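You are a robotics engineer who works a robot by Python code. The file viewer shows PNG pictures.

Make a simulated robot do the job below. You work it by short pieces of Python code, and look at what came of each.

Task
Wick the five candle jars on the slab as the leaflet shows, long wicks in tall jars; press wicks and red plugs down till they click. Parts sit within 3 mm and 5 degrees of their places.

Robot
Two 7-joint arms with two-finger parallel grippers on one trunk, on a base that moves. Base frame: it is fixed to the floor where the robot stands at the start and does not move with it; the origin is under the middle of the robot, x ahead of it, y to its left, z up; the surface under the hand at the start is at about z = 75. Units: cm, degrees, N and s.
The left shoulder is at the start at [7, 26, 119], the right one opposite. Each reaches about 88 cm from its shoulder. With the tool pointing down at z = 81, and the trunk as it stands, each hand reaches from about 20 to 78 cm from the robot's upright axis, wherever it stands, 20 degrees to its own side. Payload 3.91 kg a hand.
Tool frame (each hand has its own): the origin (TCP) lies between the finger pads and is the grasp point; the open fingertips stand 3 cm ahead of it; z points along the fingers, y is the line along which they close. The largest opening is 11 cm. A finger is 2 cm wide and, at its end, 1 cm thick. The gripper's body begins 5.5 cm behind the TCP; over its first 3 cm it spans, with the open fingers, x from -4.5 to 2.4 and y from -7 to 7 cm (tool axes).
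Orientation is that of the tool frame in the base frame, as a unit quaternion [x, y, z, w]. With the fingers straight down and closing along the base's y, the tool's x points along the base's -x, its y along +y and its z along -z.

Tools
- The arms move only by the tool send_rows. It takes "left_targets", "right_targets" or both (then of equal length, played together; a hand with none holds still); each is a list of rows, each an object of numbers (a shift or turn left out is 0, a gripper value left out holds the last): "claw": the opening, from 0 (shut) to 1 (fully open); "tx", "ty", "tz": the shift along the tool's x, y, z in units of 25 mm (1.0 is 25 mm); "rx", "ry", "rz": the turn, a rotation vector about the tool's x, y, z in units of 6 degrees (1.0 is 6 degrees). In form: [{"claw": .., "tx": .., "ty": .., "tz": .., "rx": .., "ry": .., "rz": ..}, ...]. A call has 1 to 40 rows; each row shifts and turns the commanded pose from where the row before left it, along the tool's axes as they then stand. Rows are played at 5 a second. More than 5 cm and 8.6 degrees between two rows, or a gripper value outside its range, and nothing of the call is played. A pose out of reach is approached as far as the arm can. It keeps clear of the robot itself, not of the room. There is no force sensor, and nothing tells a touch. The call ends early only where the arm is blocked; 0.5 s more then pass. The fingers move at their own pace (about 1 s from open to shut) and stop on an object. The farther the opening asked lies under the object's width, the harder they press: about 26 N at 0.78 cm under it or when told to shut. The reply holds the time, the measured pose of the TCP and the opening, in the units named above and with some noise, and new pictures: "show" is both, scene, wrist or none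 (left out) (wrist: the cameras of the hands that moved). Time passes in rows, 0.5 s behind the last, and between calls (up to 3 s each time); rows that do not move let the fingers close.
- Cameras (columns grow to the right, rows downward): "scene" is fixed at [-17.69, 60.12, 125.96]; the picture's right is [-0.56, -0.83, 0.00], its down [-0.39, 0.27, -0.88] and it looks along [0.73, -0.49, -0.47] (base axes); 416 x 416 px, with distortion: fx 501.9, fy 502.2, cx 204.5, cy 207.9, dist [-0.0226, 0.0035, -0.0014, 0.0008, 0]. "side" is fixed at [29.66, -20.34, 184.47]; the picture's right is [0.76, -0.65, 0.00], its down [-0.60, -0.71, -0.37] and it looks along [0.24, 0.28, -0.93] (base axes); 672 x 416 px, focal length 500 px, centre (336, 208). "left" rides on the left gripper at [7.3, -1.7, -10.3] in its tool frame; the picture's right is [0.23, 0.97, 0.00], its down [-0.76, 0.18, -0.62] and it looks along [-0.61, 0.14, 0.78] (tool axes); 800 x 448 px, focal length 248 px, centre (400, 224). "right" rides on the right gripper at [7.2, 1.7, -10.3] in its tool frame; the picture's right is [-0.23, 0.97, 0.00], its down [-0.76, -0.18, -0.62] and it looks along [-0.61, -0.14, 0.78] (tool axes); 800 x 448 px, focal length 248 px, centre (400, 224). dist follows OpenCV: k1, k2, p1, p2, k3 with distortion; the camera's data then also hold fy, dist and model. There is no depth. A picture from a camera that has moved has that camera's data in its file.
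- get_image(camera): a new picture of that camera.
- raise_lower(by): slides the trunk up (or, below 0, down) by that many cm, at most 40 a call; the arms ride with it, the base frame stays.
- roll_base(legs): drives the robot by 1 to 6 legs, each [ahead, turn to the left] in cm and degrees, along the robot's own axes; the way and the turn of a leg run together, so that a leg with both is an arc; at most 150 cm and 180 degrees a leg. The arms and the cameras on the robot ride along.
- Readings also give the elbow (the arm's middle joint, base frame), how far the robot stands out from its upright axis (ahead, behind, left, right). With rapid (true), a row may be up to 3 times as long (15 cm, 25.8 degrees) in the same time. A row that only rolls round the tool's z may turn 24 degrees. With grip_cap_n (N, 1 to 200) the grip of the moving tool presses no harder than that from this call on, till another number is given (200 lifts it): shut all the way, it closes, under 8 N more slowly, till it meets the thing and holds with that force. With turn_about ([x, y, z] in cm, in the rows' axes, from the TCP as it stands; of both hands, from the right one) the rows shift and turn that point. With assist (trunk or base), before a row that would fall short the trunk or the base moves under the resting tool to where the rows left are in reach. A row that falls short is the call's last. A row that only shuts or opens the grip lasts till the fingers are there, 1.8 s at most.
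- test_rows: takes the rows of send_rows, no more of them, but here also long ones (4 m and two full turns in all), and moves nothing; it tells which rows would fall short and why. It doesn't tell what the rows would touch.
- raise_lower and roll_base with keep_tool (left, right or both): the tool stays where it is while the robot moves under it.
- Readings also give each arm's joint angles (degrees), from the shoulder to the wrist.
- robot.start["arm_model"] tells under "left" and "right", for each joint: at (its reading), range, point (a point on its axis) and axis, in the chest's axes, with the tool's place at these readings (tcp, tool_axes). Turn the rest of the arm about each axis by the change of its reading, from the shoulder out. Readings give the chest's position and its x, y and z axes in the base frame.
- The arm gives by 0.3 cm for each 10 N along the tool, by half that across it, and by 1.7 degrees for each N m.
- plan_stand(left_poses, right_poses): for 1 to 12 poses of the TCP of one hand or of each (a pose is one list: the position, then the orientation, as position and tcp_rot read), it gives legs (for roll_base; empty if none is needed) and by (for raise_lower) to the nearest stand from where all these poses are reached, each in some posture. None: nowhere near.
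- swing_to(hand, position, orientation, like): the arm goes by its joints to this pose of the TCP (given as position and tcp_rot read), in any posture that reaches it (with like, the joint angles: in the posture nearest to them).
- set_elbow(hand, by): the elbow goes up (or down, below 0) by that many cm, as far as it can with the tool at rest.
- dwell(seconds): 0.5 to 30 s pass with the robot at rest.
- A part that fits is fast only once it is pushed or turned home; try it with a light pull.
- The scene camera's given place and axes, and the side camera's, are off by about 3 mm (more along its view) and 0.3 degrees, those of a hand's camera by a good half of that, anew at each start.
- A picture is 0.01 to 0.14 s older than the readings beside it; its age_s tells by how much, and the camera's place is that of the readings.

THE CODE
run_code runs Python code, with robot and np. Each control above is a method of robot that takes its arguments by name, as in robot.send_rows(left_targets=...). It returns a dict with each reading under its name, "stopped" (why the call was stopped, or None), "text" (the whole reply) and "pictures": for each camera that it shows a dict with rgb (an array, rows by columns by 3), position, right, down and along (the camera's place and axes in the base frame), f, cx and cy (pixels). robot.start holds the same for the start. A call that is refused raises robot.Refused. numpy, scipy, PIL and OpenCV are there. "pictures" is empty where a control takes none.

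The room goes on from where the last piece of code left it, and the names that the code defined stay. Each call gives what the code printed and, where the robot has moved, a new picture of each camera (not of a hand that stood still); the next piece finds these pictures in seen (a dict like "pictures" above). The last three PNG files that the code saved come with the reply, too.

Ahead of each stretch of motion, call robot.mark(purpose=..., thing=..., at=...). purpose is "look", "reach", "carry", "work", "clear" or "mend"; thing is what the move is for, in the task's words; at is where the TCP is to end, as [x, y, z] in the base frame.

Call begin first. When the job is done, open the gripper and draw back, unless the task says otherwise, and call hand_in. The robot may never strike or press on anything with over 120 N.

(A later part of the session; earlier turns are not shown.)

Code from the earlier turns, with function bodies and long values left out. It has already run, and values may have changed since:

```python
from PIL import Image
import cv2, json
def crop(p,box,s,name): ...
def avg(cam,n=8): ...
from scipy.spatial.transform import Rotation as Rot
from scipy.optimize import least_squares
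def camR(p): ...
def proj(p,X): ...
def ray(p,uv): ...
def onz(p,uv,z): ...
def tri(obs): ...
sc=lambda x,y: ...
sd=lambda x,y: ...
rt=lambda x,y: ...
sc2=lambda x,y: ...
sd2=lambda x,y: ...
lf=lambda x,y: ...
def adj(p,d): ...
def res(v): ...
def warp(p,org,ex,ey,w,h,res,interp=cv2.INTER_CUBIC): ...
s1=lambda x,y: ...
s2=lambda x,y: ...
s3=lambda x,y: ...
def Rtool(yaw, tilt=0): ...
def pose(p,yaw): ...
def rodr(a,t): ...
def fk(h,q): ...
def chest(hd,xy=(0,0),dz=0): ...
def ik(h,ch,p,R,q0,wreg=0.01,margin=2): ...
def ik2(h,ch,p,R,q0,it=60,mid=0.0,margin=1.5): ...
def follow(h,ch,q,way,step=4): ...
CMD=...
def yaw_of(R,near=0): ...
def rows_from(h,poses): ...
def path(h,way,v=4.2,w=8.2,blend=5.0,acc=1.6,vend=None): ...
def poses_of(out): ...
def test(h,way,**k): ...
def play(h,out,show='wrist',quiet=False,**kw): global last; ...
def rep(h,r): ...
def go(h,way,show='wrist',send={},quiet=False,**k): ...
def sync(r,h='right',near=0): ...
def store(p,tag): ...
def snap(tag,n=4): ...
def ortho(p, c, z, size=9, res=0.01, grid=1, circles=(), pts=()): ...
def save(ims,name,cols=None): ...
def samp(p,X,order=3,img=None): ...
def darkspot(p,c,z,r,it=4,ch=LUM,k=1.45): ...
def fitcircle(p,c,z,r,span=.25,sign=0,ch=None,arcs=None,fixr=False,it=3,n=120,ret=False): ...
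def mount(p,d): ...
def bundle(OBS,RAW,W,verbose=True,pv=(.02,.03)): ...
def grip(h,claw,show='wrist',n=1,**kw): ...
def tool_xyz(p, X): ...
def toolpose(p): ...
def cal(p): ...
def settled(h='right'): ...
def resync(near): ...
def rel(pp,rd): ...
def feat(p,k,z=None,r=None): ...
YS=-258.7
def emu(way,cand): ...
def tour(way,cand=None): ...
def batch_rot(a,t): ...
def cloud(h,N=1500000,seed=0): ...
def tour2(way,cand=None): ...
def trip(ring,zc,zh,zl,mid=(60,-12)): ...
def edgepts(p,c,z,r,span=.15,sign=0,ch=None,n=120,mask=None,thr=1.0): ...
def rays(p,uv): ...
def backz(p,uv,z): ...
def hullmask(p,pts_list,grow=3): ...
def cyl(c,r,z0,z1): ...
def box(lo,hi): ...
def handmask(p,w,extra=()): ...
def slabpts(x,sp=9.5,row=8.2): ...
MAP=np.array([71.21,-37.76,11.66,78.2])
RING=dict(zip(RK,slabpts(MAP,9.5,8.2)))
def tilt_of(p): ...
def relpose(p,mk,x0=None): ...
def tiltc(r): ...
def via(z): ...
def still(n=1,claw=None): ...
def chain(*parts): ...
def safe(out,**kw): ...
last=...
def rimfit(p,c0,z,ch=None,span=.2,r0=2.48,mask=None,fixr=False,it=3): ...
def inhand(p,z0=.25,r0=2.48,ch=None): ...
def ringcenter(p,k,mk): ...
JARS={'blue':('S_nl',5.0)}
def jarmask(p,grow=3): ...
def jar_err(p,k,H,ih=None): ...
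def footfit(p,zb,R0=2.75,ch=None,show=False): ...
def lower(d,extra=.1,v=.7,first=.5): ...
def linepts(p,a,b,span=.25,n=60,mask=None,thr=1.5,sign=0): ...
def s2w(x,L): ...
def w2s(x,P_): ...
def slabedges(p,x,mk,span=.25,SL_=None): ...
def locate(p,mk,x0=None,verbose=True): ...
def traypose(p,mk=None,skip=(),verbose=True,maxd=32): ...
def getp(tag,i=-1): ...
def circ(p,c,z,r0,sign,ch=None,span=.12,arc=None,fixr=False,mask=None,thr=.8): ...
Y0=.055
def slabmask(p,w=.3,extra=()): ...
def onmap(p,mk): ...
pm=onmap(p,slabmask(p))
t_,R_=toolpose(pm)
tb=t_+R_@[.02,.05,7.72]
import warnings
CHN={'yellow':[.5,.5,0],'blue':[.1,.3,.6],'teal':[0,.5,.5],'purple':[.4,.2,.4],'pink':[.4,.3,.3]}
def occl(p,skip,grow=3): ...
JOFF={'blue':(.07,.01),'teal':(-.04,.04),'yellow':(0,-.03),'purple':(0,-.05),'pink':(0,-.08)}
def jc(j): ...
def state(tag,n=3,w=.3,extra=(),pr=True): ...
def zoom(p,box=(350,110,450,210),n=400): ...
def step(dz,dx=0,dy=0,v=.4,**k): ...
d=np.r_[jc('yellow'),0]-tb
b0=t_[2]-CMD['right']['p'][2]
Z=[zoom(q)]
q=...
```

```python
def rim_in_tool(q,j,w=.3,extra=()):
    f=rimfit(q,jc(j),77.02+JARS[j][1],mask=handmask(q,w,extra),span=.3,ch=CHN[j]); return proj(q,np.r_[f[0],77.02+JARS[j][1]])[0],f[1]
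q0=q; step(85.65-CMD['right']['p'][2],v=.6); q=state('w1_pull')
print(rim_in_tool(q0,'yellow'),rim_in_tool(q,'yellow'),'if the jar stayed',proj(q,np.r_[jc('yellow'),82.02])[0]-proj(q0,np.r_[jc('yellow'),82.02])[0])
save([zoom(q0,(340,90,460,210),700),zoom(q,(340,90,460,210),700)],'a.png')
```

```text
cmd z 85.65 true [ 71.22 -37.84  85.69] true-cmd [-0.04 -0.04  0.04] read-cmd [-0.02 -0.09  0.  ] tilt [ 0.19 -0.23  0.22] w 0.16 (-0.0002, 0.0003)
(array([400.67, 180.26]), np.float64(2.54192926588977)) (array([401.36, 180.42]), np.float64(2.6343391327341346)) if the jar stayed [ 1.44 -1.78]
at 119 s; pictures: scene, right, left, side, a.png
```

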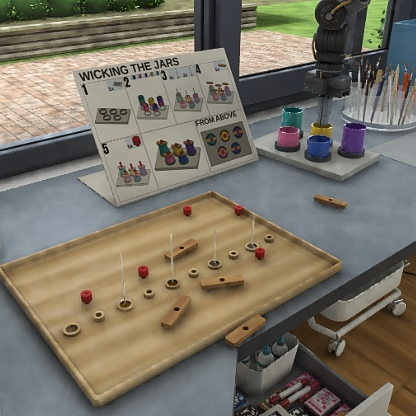

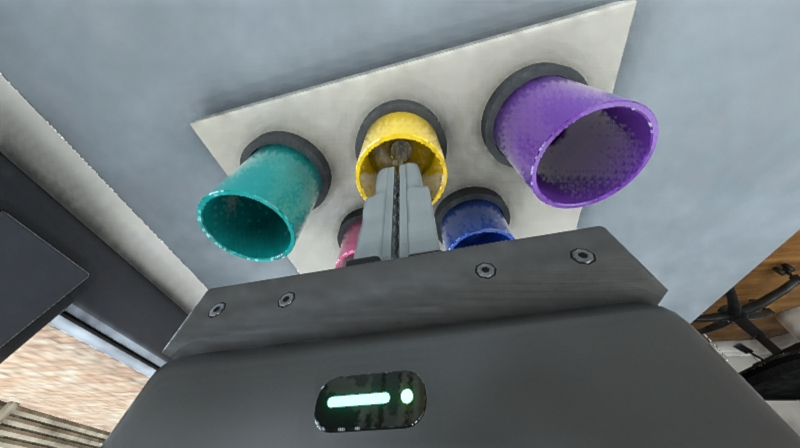

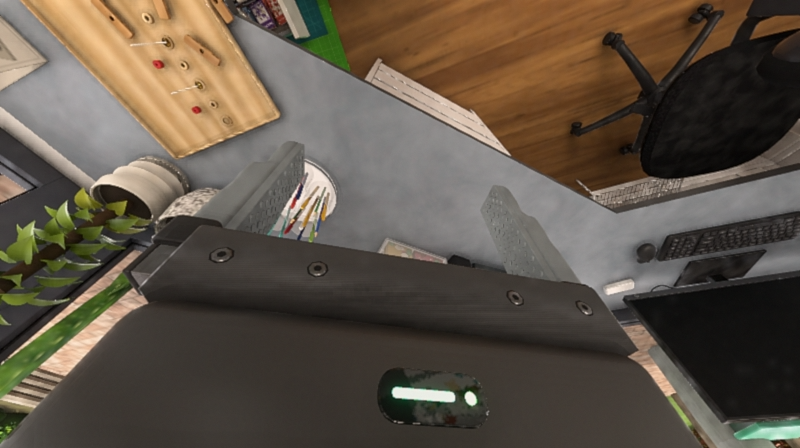

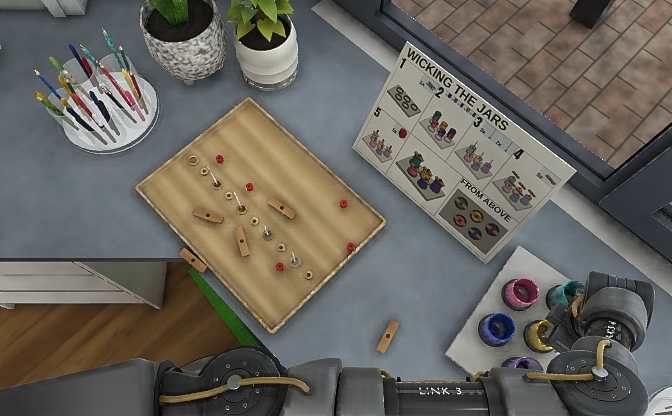

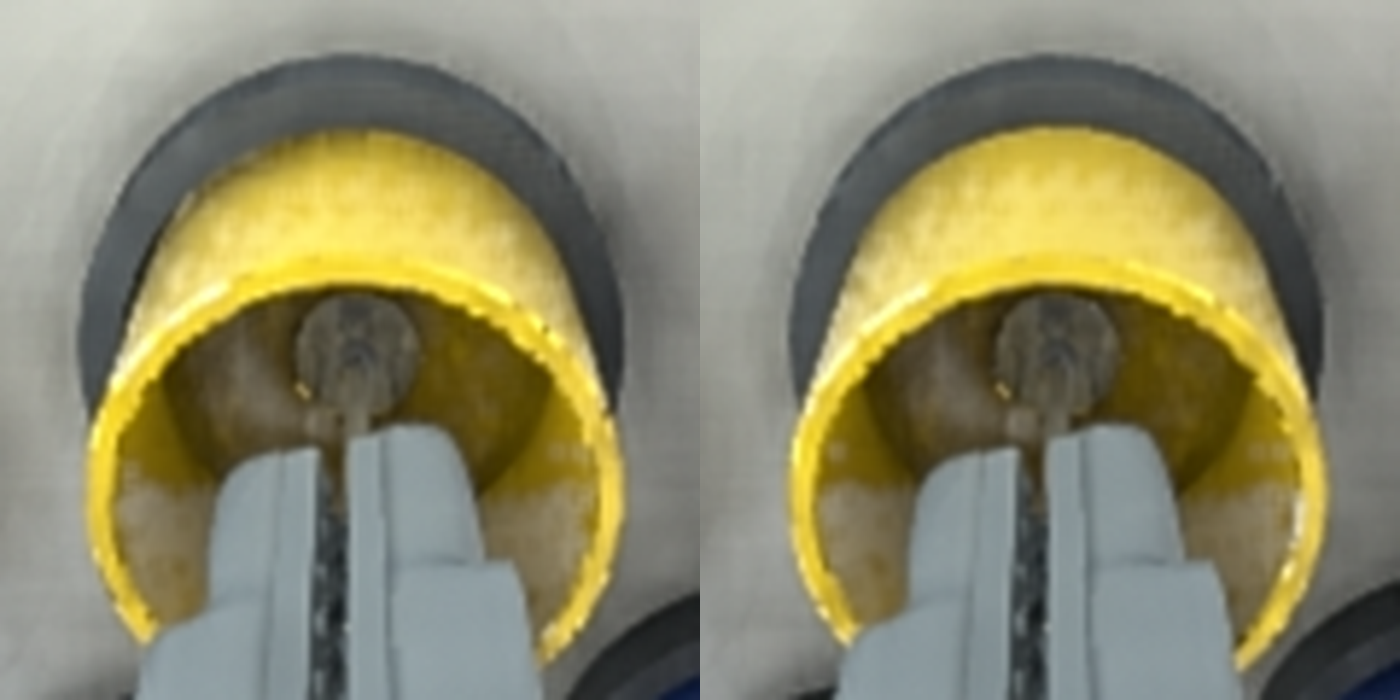

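```python
WK={'w1':(39.52,44.41,82.86),'w2':(40.26,35.50,85.36),'w3':(40.98,26.55,85.36),'w4':(41.72,17.58,82.86),'w5':(42.46,8.63,82.86)}
def leave_and_reach_wick(k,prev,zup,yaw):
    P0=CMD['right']['p'].copy(); x_,y_,z_=WK[k]
    robot.mark(purpose='clear',thing=prev,at=[P0[0],P0[1],zup])
    r=play('right',still(1,.2),show='none',quiet=True)
    robot.mark(purpose='reach',thing='long wick' if z_>84 else 'short wick',at=[x_,y_,z_+.5])
    return safe(path('right',[((P0[0],P0[1],zup),YS,None,2.5),((58,-10,max(zup-1,91)),-226,.22),((x_,y_,z_+7.5),yaw,.22),((x_,y_,z_+.5),yaw,.22,1.8)],blend=2.5))
def see_wick(k):
    p=cal(snap(k+'_open',4)); pb=traypose(p,handmask(p,2.5)); f=circ(pb,WK[k],75.93,.89,1,ch=[.6,.4,0],span=.17)
    c=f[0]+[.01,0]; e=tool_xyz(pb,np.r_[c,WK[k][2]-1.3]); print('holder',f,'wick in tool',e,'true-cmd',toolpose(pb)[0]-CMD['right']['p'],tilt_of(pb))
    im=zoom(p,(340,110,460,230),800); 
    for z in (76.23,WK[k][2]):
        u=(proj(pb,np.r_[c,z])[0]-[340,110])*800/120; cv2.circle(im,tuple(np.round(u).astype(int).tolist()),4,(255,0,0),-1)
    save([ortho(pb,c,75.6,size=3.2,res=.004,grid=.5,circles=[(c[0],c[1],.8)]),im],'a.png'); return c,e
step(85.12-CMD['right']['p'][2],v=.5)
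r=leave_and_reach_wick('w2','short wick',91,-185)
c,e=see_wick('w2')
```

```text
t 126.4 pos [40.37, 35.4, 85.96] err [ 0.11 -0.1   0.1 ] rot err [ 0.23 -0.01 -0.16] w 2.43 q [  89   18 -114   75  -65    5   36] elb [ 47  15 122] cz 124.14
traypose [-0.045, 0.025, 0.114, -0.034, 0.021, -0.066] [('plug1', [-0.1, -0.2]), ('plug2', [-0.2, 0.0]), ('barA', [-0.0, -0.0]), ('barB', [0.0, 0.0]), ('ring1', [0.1, -0.0]), ('ring2', [0.1, 0.1]), ('ring3', [0.1, 0.1])]
holder (array([40.23, 35.44]), np.float64(0.8941463899422111), 0.008, 118) wick in tool [-0.03  0.15  1.83] true-cmd [0.03 0.08 0.03] [ 0.1   0.05 -0.14]
at 126 s; pictures: scene, right, side, a.png
```

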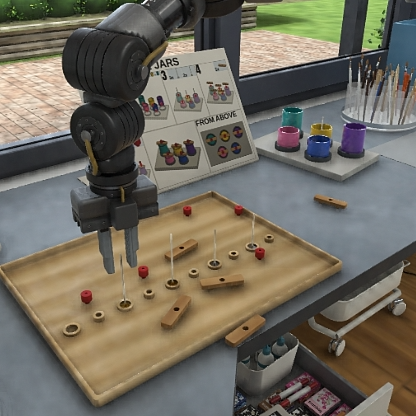

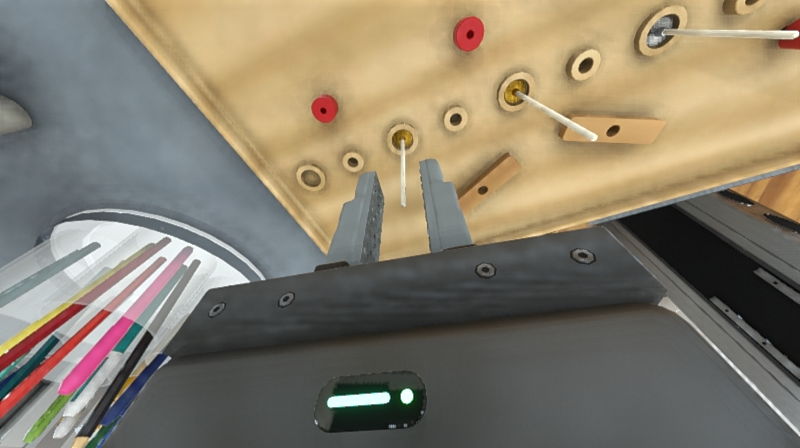

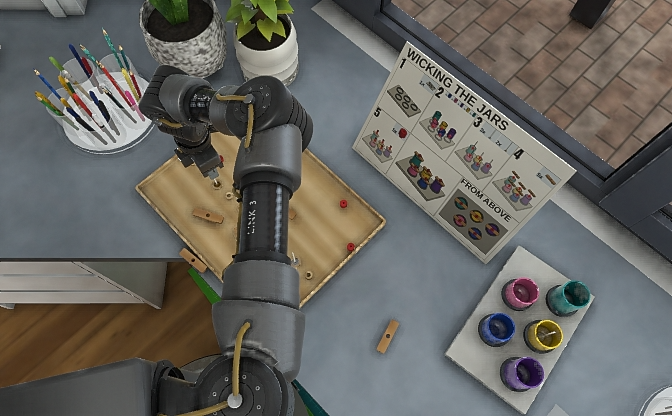

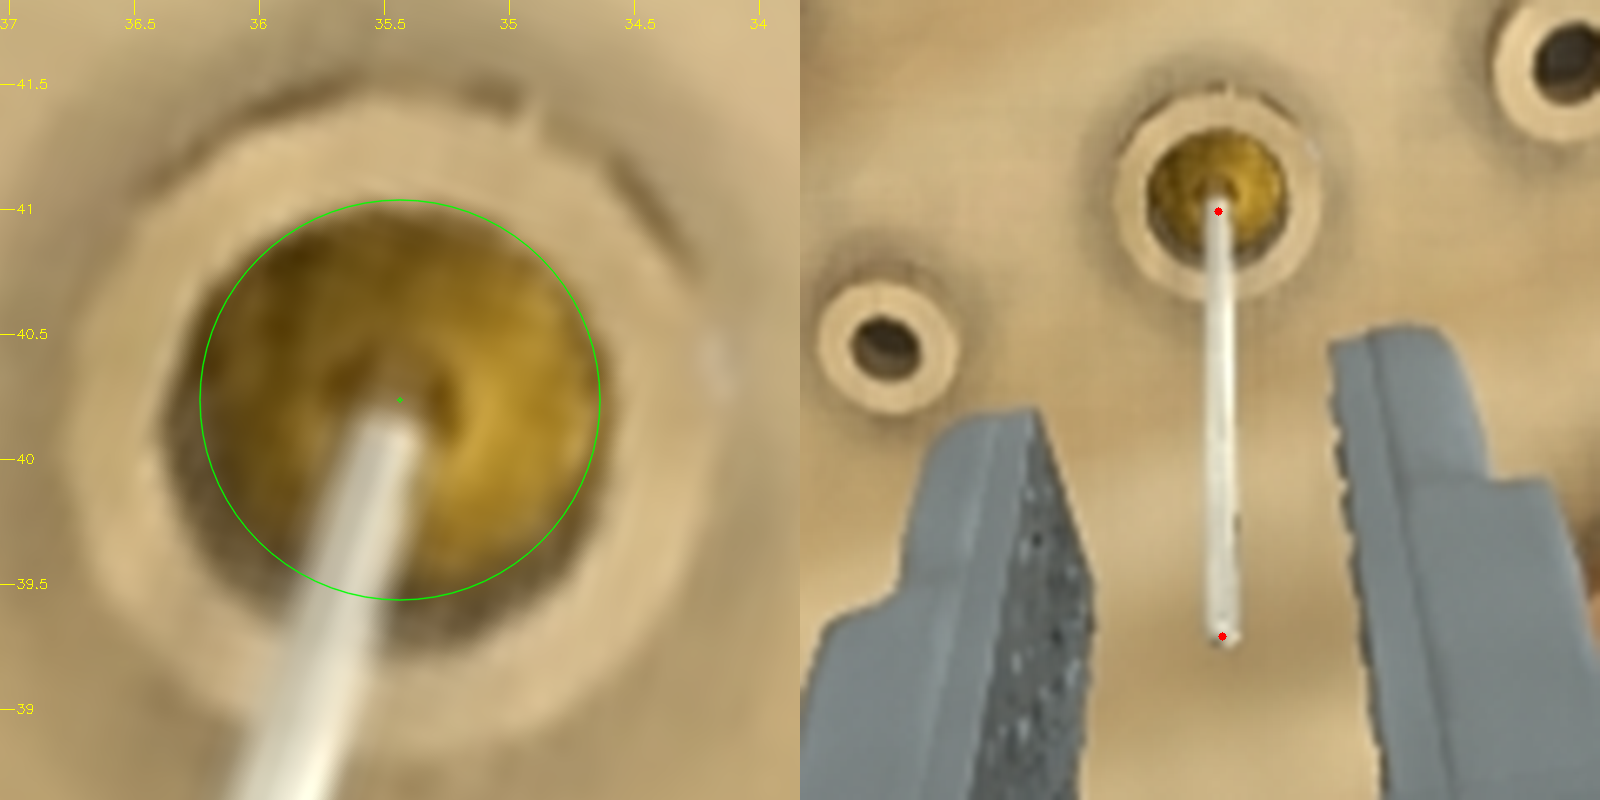

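```python
def take_wick(k,c,e):
    y=CMD['right']['yaw']; P1=CMD['right']['p']+Rtool(y).apply([e[0]-.03,e[1]-Y0,0])
    r=safe(chain(([(P1,y,None)],dict(v=.5)),('grip',0.)),show='none')
    p=cal(snap(k+'_grip',3)); pb=traypose(p,handmask(p,.3)); tab=tool_xyz(pb,np.r_[c,75.6]); print('tab in tool',tab,tilt_of(pb)); return tab
def tabfit(q,tab,ch=None,span=.16,r0=.8):
    t_,R_=toolpose(q); tb=t_+R_@tab; dd=q['position'][:2]-tb[:2]; a0=np.arctan2(dd[1],dd[0])
    # far side: top edge of the tab; near side: its lower edge
    c=tb[:2].copy()
    for it in range(3):
        E=[]
        for dz,sg in((0,-1),(-.15,1)):
            uv,a,g=edgepts(q,c,tb[2]+dz,r0,span=span,sign=-1,ch=ch,thr=.25,mask=handmask(q,.3),n=90); k=(sg*np.cos(a-a0)>0)&(np.cos(a-a0)>-.9); E.append(backz(q,uv[k],tb[2]+dz))
        E=np.vstack(E); s=least_squares(lambda x:np.hypot(*(E-x[:2]).T)-x[2],np.r_[c,r0],loss='cauchy',f_scale=.015); c=s.x[:2]
    return tool_xyz(q,np.r_[c,tb[2]]),s.x[2].round(3),round(float(np.median(abs(s.fun))),3),len(E)
def wick_hover(k,j,tab,ch=None):
    q=state(k+'_hover',6); tf=tabfit(q,tab,ch); t_,R_=toolpose(q); tb=t_+R_@tab; tb2=t_+R_@tf[0]
    f=rimfit(q,jc(j),77.02+JARS[j][1],mask=handmask(q,.3),span=.22,ch=CHN[j],fixr=True)
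    print('tab fit',tf,'rim - map',f[0]-jc(j),f[2:]); print('jar - tab (kept)',jc(j)-tb[:2],'(fit)',jc(j)-tb2[:2],'tab bottom z',tb[2]-.17)
    save([ortho(q,tb,tb[2],size=3.2,res=.004,grid=.5,circles=[(tb2[0],tb2[1],.8)],pts=[tb[:2]]),zoom(q,(340,90,460,210),800)],'a.png'); return q,tb,tb2,f[0]
tab=take_wick('w2',c,e)
P1=CMD['right']['p'].copy(); x_,y_=jc('teal')
robot.mark(purpose='carry',thing='long wick',at=[x_,y_,87.7])
r=safe(path('right',[((P1[0],P1[1],90),None,0,2.5),((55,20,92.5),-203,0),((64,-11,95),-230,0),((x_,y_,97),YS,0),((x_,y_,89.3),YS,0,1.8)],blend=2))
q,tb,tb2,rc=wick_hover('w2','teal',tab,ch=[.6,.4,0])
```

```text
t 127.0 pos [40.23, 35.47, 85.95] err [0.04 0.06 0.09] rot err [ 0.23 -0.01 -0.16] w 0.16 q [  89   18 -114   76  -65    5   36] elb [ 48  15 122] cz 124.13
traypose [-0.217, -0.047, 0.117, -0.069, 0.027, -0.039] [('plug1', [-0.2, -0.1]), ('plug2', [-0.2, 0.1]), ('barA', [-0.0, -0.1]), ('barB', [0.1, 0.1]), ('ring1', [0.1, -0.1]), ('ring2', [0.1, 0.0]), ('ring3', [0.1, 0.1])]
tab in tool [ 0.12  0.12 10.29] [ 0.16  0.11 -0.16]
27 right hand would fall short: row 14, 15, 16, 17, 18, 19, 20, 21, 22 (row 14: joint 3, 5 at its end (1 is at the shoulder); short by 2.0 cm and 2.0 degrees; another posture of the arm reaches the last pose; with assist the robot looks for a place from which the rows are in reach)
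Traceback (most recent call last):
  File "code67", line 24, in <module>
    r=safe(path('right',[((P1[0],P1[1],90),None,0,2.5),((55,20,92.5),-203,0),((64,-11,95),-230,0),((x_,y_,97),YS,0),((x_,y_,89.3),YS,0,1.8)],blend=2))
  File "code41", line 13, in safe
    if 'every row' not in t: print(len(out),t); raise RuntimeError('not in reach')
                                                ^^^^^^^^^^^^^^^^^^^^^^^^^^^^^^^^^^
RuntimeError: not in reach
at 127 s; pictures: scene, right, side
```

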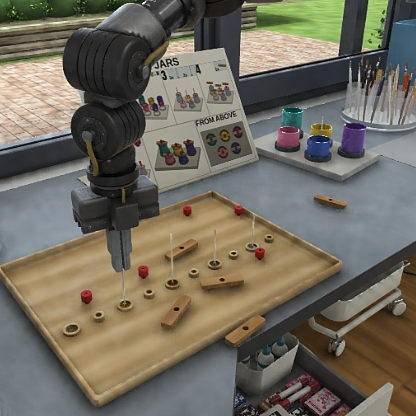

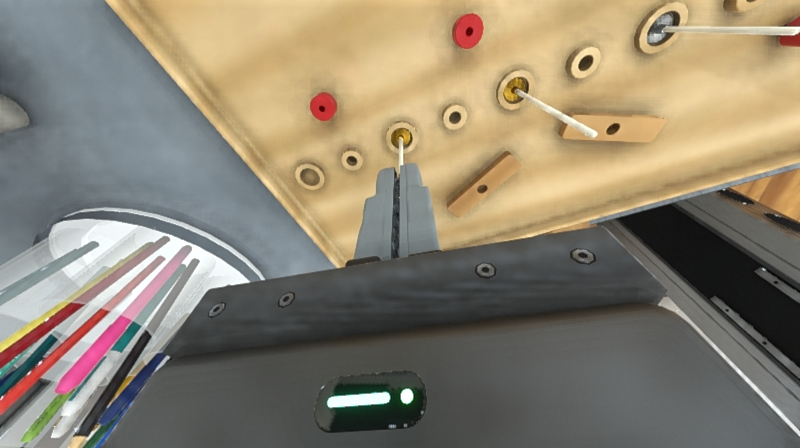

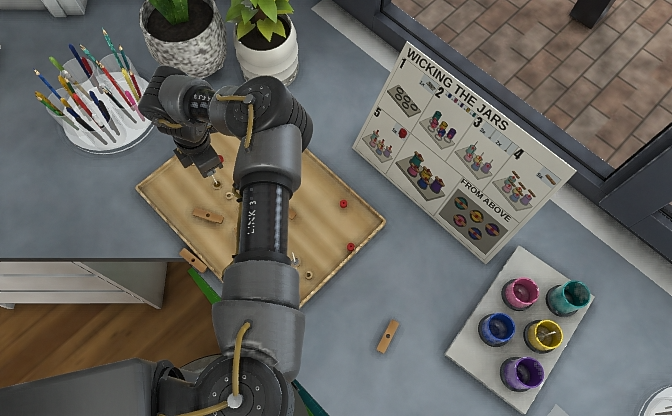

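```python
def first_ok(cands,**k):
    for i,w_ in enumerate(cands):
        out=path('right',w_,**k); t=robot.test_rows(right_targets=rows_from('right',poses_of(out[:40])))['text']
        if 'every row' in t: print('path',i,len(out),'rows'); return out
        print('  no',i,t[28:110])
    raise RuntimeError('no path')
cands=[[((P1[0],P1[1],89.5),None,0,2.5),((54,20,90),-203,0),(m,-232,0),(m2,-246,0),((x_,y_,96.8),YS,0),((x_,y_,89.3),YS,0,1.8)] for m,m2 in [((61,-12,90.5),(72,-26,95.5)),((58,-14,90),(70,-25,95)),((56,-16,89),(68,-24,94.5)),((68,-12,90),(74,-24,95))]]
out=first_ok(cands,blend=2); print(out[:,:4].round(1).tolist())
```

```text
path 0 27 rows
[[40.2, 35.4, 86.9, -185.0], [40.7, 34.8, 89.3, -185.7], [43.3, 31.9, 89.6, -189.1], [46.1, 28.8, 89.7, -192.7], [48.8, 25.8, 89.8, -196.3], [51.6, 22.7, 89.9, -199.9], [54.0, 19.4, 90.0, -203.5], [55.0, 15.3, 90.1, -207.2], [55.9, 11.3, 90.1, -210.9], [56.8, 7.3, 90.2, -214.5], [57.7, 3.2, 90.3, -218.2], [58.6, -0.8, 90.3, -221.9], [59.4, -4.9, 90.4, -225.5], [60.3, -8.9, 90.5, -229.2], [61.7, -12.8, 90.8, -232.8], [64.1, -15.9, 91.9, -235.9], [66.6, -19.1, 93.0, -239.1], [69.0, -22.2, 94.1, -242.2], [71.5, -25.3, 95.2, -245.4], [74.1, -28.5, 95.8, -249.2], [76.8, -31.6, 96.2, -253.2], [79.2, -34.4, 96.6, -256.8], [80.5, -35.8, 95.3, -258.7], [80.5, -35.8, 93.5, -258.7], [80.5, -35.8, 91.7, -258.7], [80.5, -35.8, 90.0, -258.7], [80.5, -35.8, 89.3, -258.7]]
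at 127 s; pictures: scene, side
```

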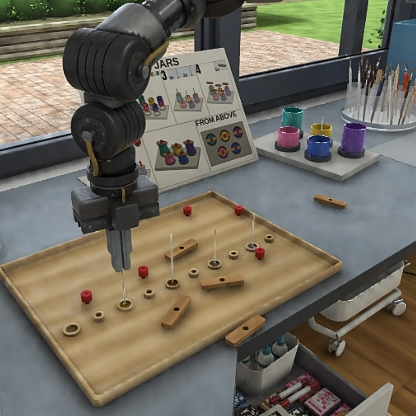

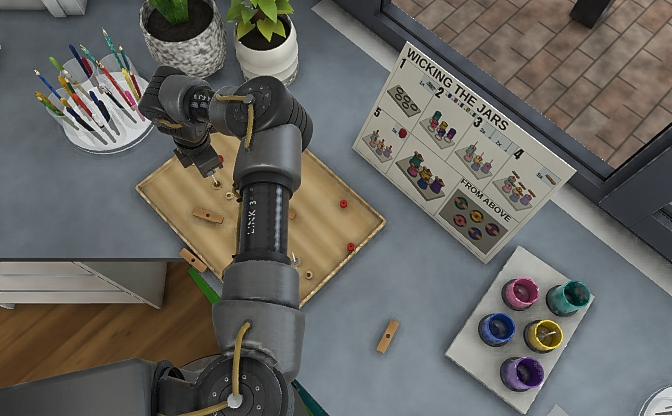

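```python
r=play('right',out)
q,tb,tb2,rc=wick_hover('w2','teal',tab,ch=[.6,.4,0])
```

```text
t 133.1 pos [80.2, -35.94, 89.2] err [-0.27 -0.14 -0.1 ] rot err [-0.15 -0.18 -0.02] w 0.15 q [ 15  90 -56  34 -64  32   3] elb [ 57 -29 122] cz 124.08
  cmd z 89.30 true [ 80.21 -35.75  89.31] true-cmd [-0.26  0.05  0.01] read-cmd [-0.27 -0.14 -0.1 ] tilt [-0.03 -0.23  0.03] w 0.15 (-0.0001, 0.0002)
tab fit (array([ 0.1 ,  0.02, 10.29]), np.float64(0.802), 0.016, 67) rim - map [0.04 0.  ] (0.018, 74)
jar - tab (kept) [0.31 0.1 ] (fit) [0.22 0.06] tab bottom z 78.84323899741213
at 133 s; pictures: scene, right, side, a.png
```

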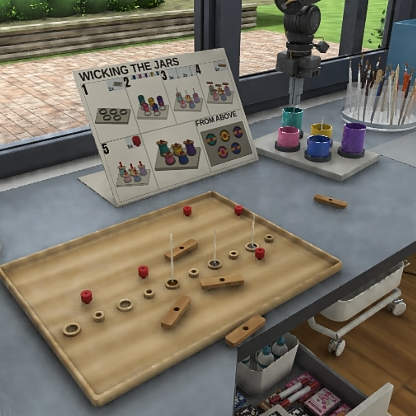

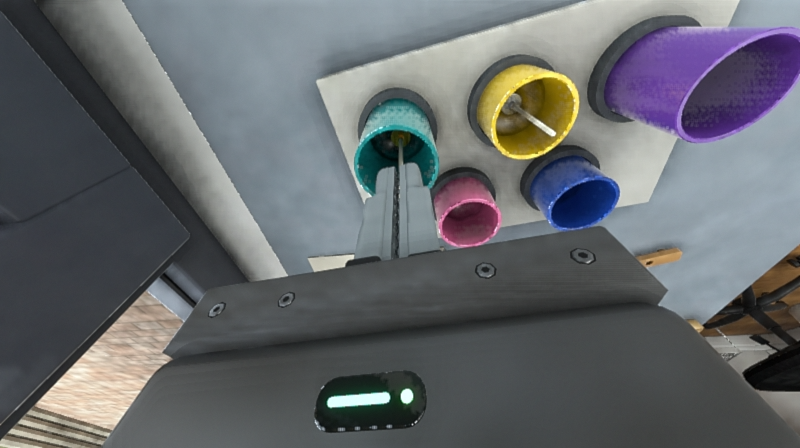

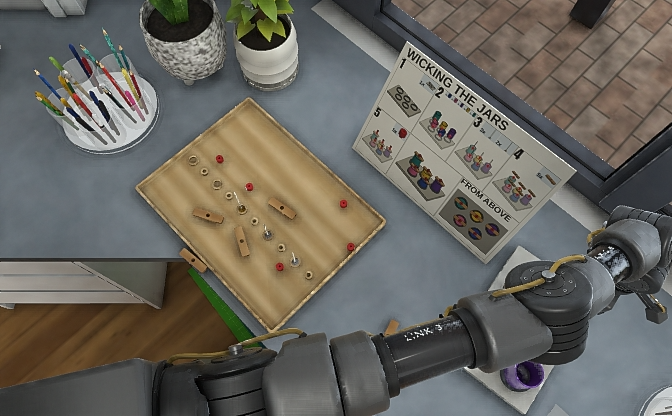

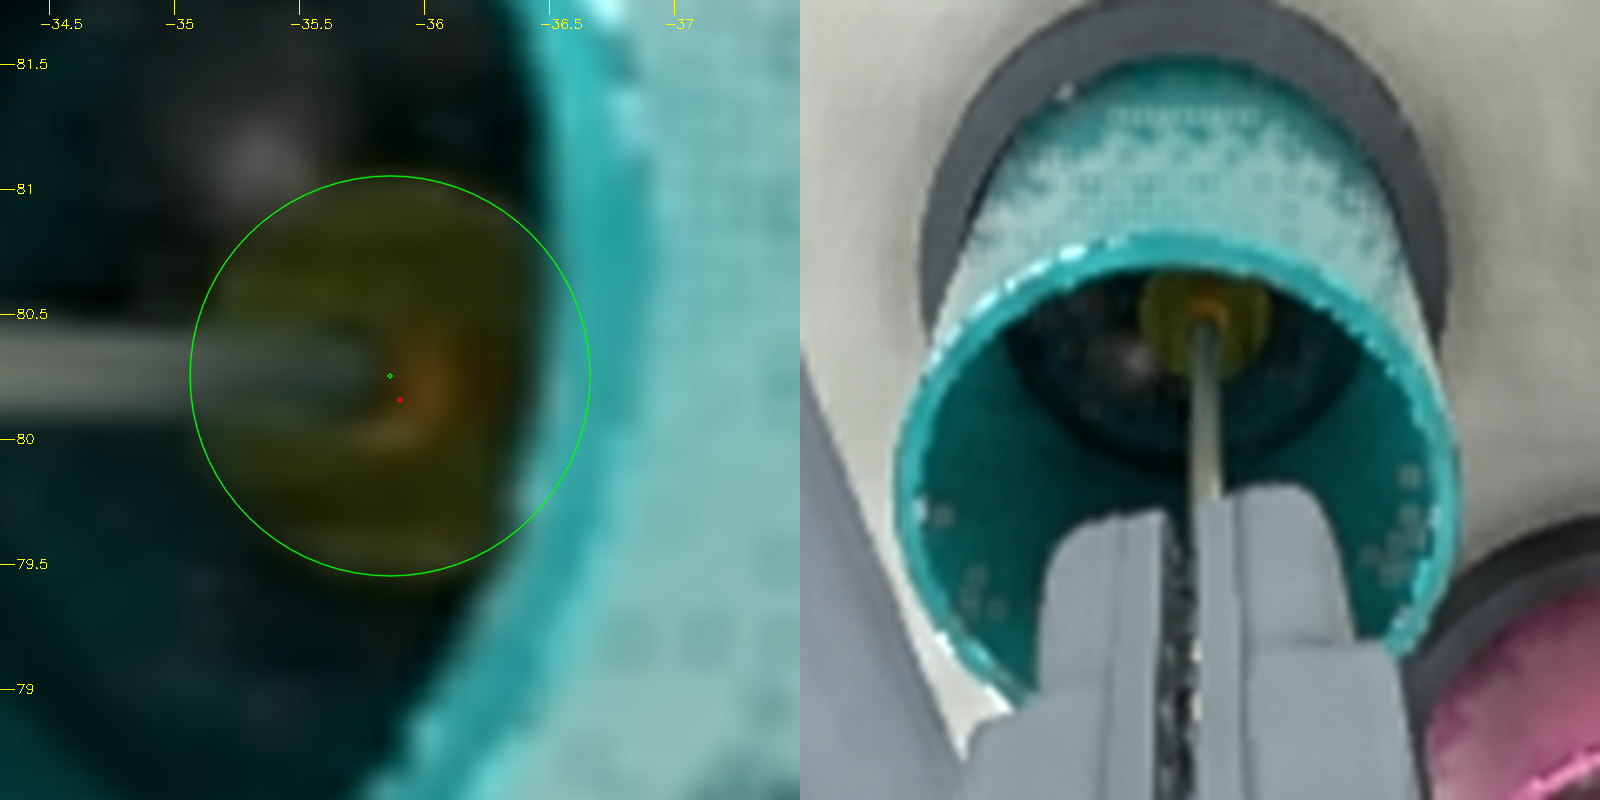

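```python
tab=np.array([.11,.035,10.29])
def tab_err(q,j,tab):
    t_,R_=toolpose(q); tb=t_+R_@tab; f=rimfit(q,jc(j),77.02+JARS[j][1],mask=handmask(q,.3),span=.22,ch=CHN[j],fixr=True)
    d=(jc(j)+f[0])/2-tb[:2]; print('  jar - tab',d,'(rim - map',f[0]-jc(j),') tab bottom z %.2f'%(tb[2]-.17)); return np.r_[d,77.36-(tb[2]-.17)]
d=tab_err(q,'teal',tab)
step(-.75,d[0]*.8,d[1]); q=state('w2_a',4); d=tab_err(q,'teal',tab); print(last['right_joint angles'])
```

```text
jar - tab [0.25 0.07] (rim - map [0.04 0.  ] ) tab bottom z 78.85
  cmd z 88.55 true [ 80.5  -35.65  88.61] true-cmd [-0.17  0.07  0.06] read-cmd [-0.14 -0.14  0.  ] tilt [-0.07 -0.35 -0.03] w 0.15 (0.0001, 0.0001)
  jar - tab [-0.07 -0.03] (rim - map [ 0.02 -0.02] ) tab bottom z 78.15
[-10.8, 93.0, -43.9, 42.1, -48.3, 39.4, 18.0]
at 134 s; pictures: scene, right, side
```

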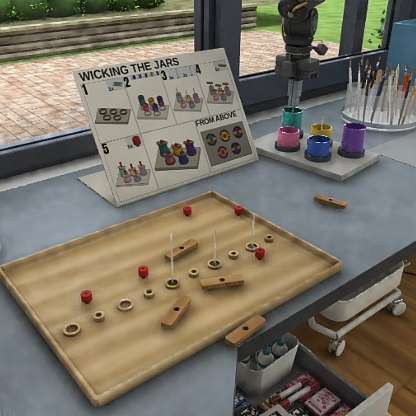

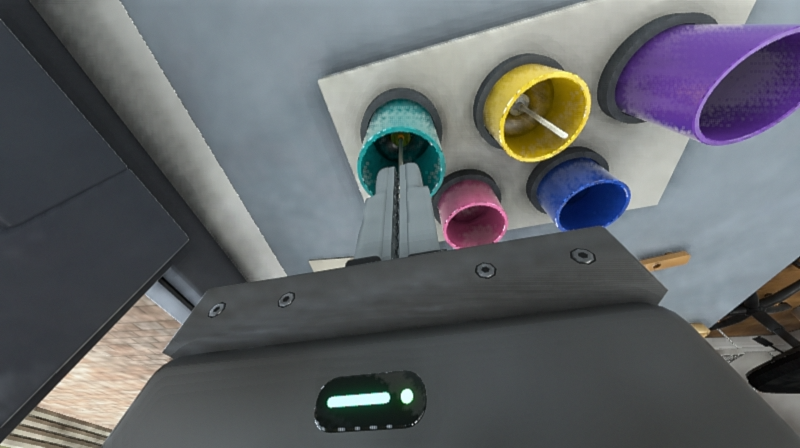

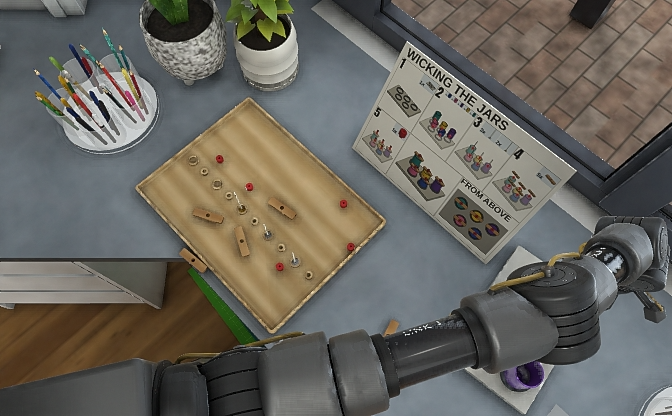

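```python
def seat(d,extra=.15):
    P0=CMD['right']['p'].copy()
    return play('right',path('right',[(P0+[d[0],d[1],-.2],None,None),(P0+[d[0],d[1],d[2]-extra],None,None)],v=.3,blend=.1,acc=.3),show='none',quiet=True)
robot.mark(purpose='work',thing='long wick',at=[80.5,-35.8,87.7])
seat(d); q=state('w2_b',3); d=tab_err(q,'teal',tab); Z=[zoom(q,(340,90,460,210),600)]
if d[2]>-.2:
    dev=toolpose(q)[0][2]-CMD['right']['p'][2]; step(-(.8-dev),v=.25); q=state('w2_c',3); d=tab_err(q,'teal',tab); Z.append(zoom(q,(340,90,460,210),600))
save(Z,'a.png'); print(last['right_joint angles'])
```

```text
cmd z 87.61 true [ 80.44 -35.74  87.79] true-cmd [-0.17  0.02  0.18] read-cmd [-0.09 -0.29  0.06] tilt [-0.03 -0.29  0.03] w 0.15 (0.0, -0.0002)
  jar - tab [-0.   -0.01] (rim - map [ 0.   -0.13] ) tab bottom z 77.33
  cmd z 86.99 true [ 80.48 -35.73  87.79] true-cmd [-0.13  0.03  0.8 ] read-cmd [-0.05 -0.27  0.68] tilt [-0.08 -0.17 -0.07] w 0.15 (0.0004, -0.002)
  jar - tab [-0.02 -0.01] (rim - map [ 0.01 -0.14] ) tab bottom z 77.33
[-27.6, 93.9, -35.4, 44.0, -38.1, 42.8, 26.5]
at 136 s; pictures: scene, right, side, a.png
```

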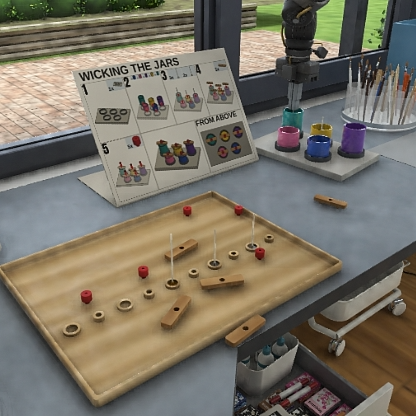

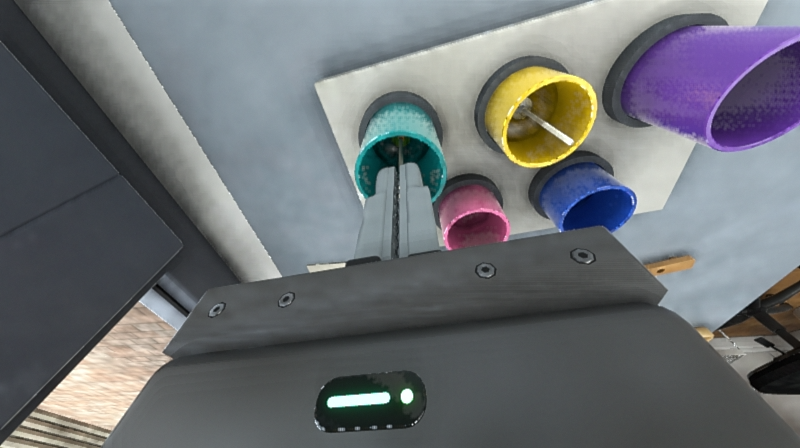

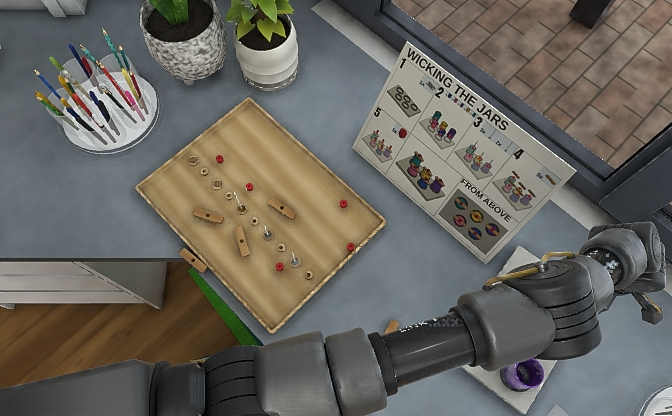

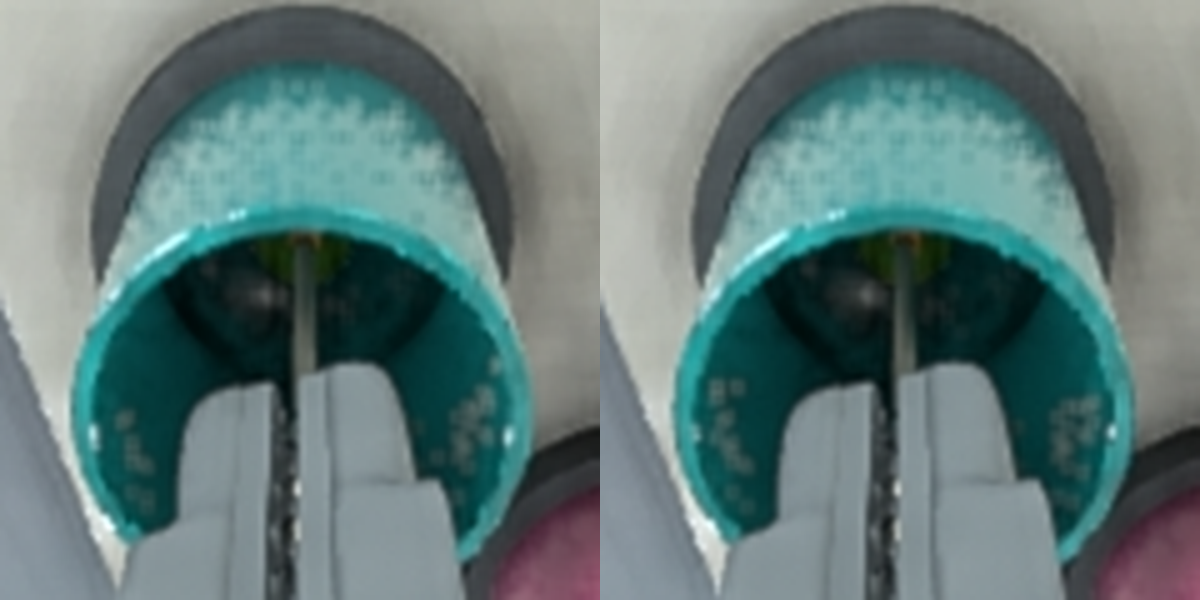

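```python
def pull(q0,j,tag,w=.3,extra=(),up=.42):
    z0=toolpose(q0)[0][2]; step(z0+up-.03-CMD['right']['p'][2],v=.6); q=state(tag,3,w,extra)
    a,b=rim_in_tool(q0,j,w,extra),rim_in_tool(q,j,w,extra); H=77.02+JARS[j][1]
    D=q['position'][2]-H; rise=D*(1-a[1]/b[1])
    print('  hand rose %.2f; rim pixel shift'%(toolpose(q)[0][2]-z0),b[0]-a[0],'if it had stayed',proj(q,np.r_[jc(j),H])[0]-proj(q0,np.r_[jc(j),H])[0],'jar rise by size %.2f'%rise)
    save([zoom(q0,(340,90,460,210),600),zoom(q,(340,90,460,210),600)],'a.png'); return q,rise
q0=q; q,rise=pull(q0,'teal','w2_pull'); print(last['right_joint angles'])
```

```text
cmd z 88.18 true [ 80.46 -35.72  88.15] true-cmd [-0.15  0.04 -0.04] read-cmd [ 0.03 -0.15 -0.12] tilt [ 0.16  0.03 -0.09] w 0.15 (-0.0001, 0.0007)
  hand rose 0.35; rim pixel shift [0.07 0.05] if it had stayed [-0.39 -3.04] jar rise by size 0.29
[-16.0, 93.0, -41.2, 42.7, -45.4, 40.7, 20.4]
at 137 s; pictures: scene, right, left, side, a.png
```

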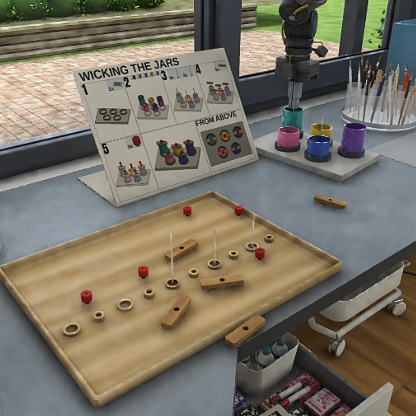

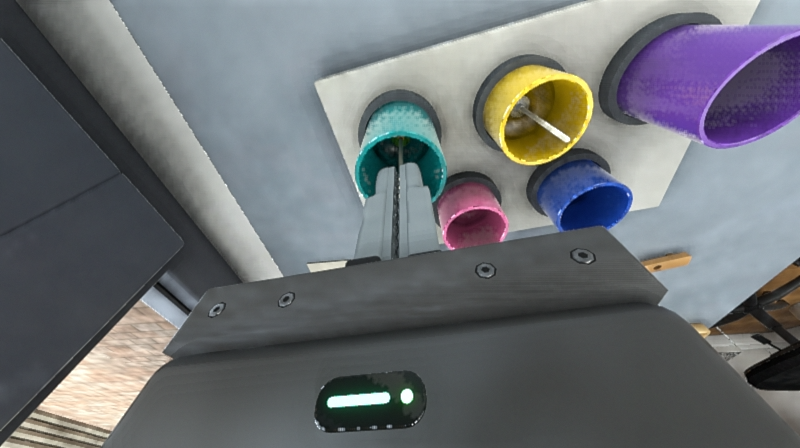

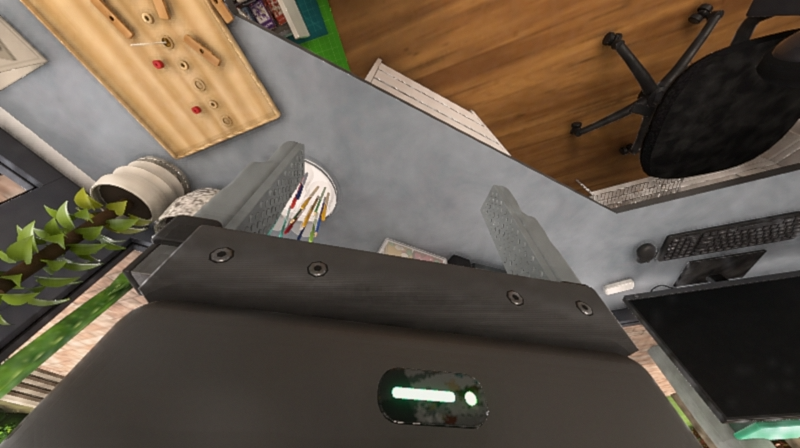

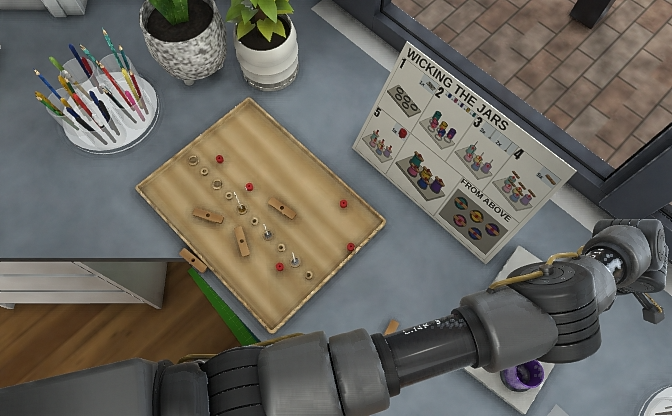

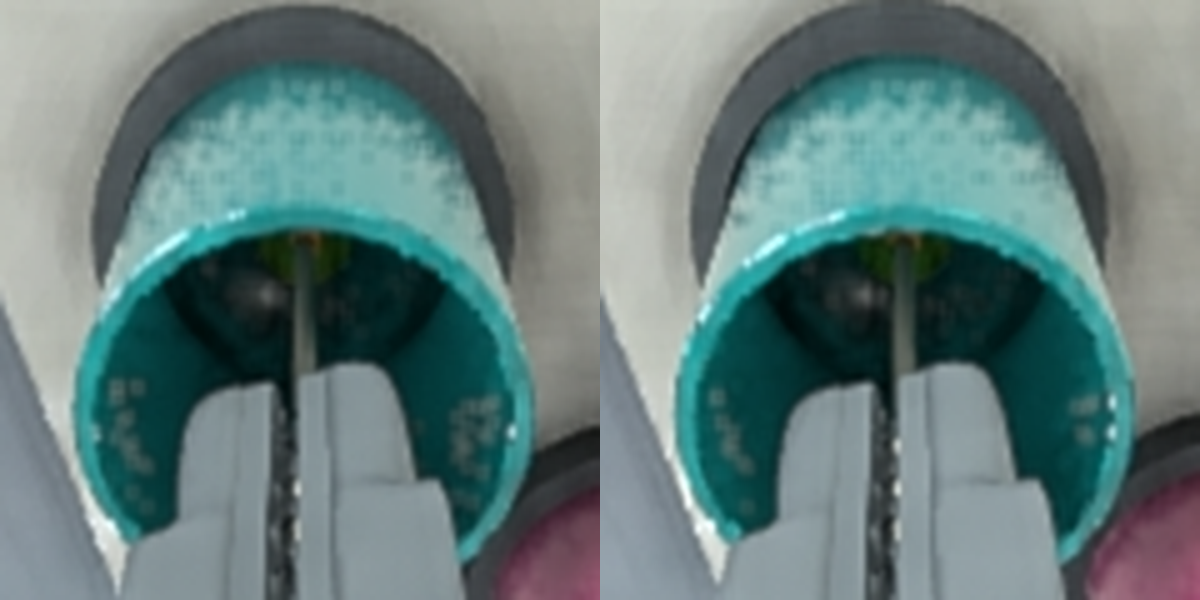

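```python
VIAS=[(58,-10,90),(54,-14,89),(62,-6,90),(50,-16,88),(66,-8,91),(48,-20,90)]
def leave(prev,zup,claw):
    P0=CMD['right']['p'].copy(); robot.mark(purpose='clear',thing=prev,at=[P0[0],P0[1],zup])
    return play('right',still(1,claw),show='none',quiet=True)
def reach(thing,xy,zh,zg,yaw,claw,zup,vias=VIAS,blend=2.5,vlast=1.8):
    P0=CMD['right']['p'].copy(); y0=CMD['right']['yaw']; c=[]
    for m in vias:
        a=np.linalg.norm(np.array(m[:2])-P0[:2]); b=np.linalg.norm(np.array(m[:2])-xy)
        w_=[((P0[0],P0[1],zup),y0,None,2.5)]
        if zup>m[2]+1: f=min(.6,14/a); w_.append((np.r_[P0[:2]*(1-f)+np.array(m[:2])*f,zup],y0+(yaw-y0)*f*a/(a+b),None))
        c.append(w_+[(m,y0+(yaw-y0)*a/(a+b),claw),((xy[0],xy[1],zh),yaw,claw),((xy[0],xy[1],zg),yaw,claw,vlast)])
    out=first_ok(c,blend=blend); robot.mark(purpose='reach',thing=thing,at=[xy[0],xy[1],zg]); return play('right',out)
step(87.66-CMD['right']['p'][2],v=.5); q=state('w2_set',3)
leave('long wick',92,.2)
r=reach('long wick',np.array(WK['w3'][:2])+[0,-.05],92,85.86,-190,.22,92)
c,e=see_wick('w3')
```

```text
cmd z 87.66 true [ 80.44 -35.73  87.83] true-cmd [-0.17  0.03  0.17] read-cmd [-0.07 -0.11  0.08] tilt [ 0.13 -0.02 -0.11] w 0.15 (-0.0001, 0.0005)
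path 0 24 rows
t 144.5 pos [40.93, 26.44, 85.73] err [-0.05 -0.06 -0.13] rot err [-0.1   0.12  0.13] w 2.34 q [  89   30 -114   98  -66   -4   49] elb [ 53   9 122] cz 123.77
traypose [-0.139, -0.033, 0.074, -0.014, 0.016, -0.026] [('plug1', [-0.1, -0.2]), ('plug2', [-0.1, 0.1]), ('plug5', [-0.1, -0.0]), ('barA', [-0.0, -0.1]), ('barB', [-0.0, 0.1]), ('ring1', [0.1, 0.0]), ('ring2', [0.2, 0.1]), ('ring3', [0.1, 0.2]), ('ring4', [0.1, -0.1])]
holder (array([40.97, 26.47]), np.float64(0.8911919433198069), 0.01, 113) wick in tool [0.18 0.16 1.7 ] true-cmd [-0.15  0.17 -0.1 ] [-0.12  0.07  0.17]
at 144 s; pictures: scene, right, side, a.png
```

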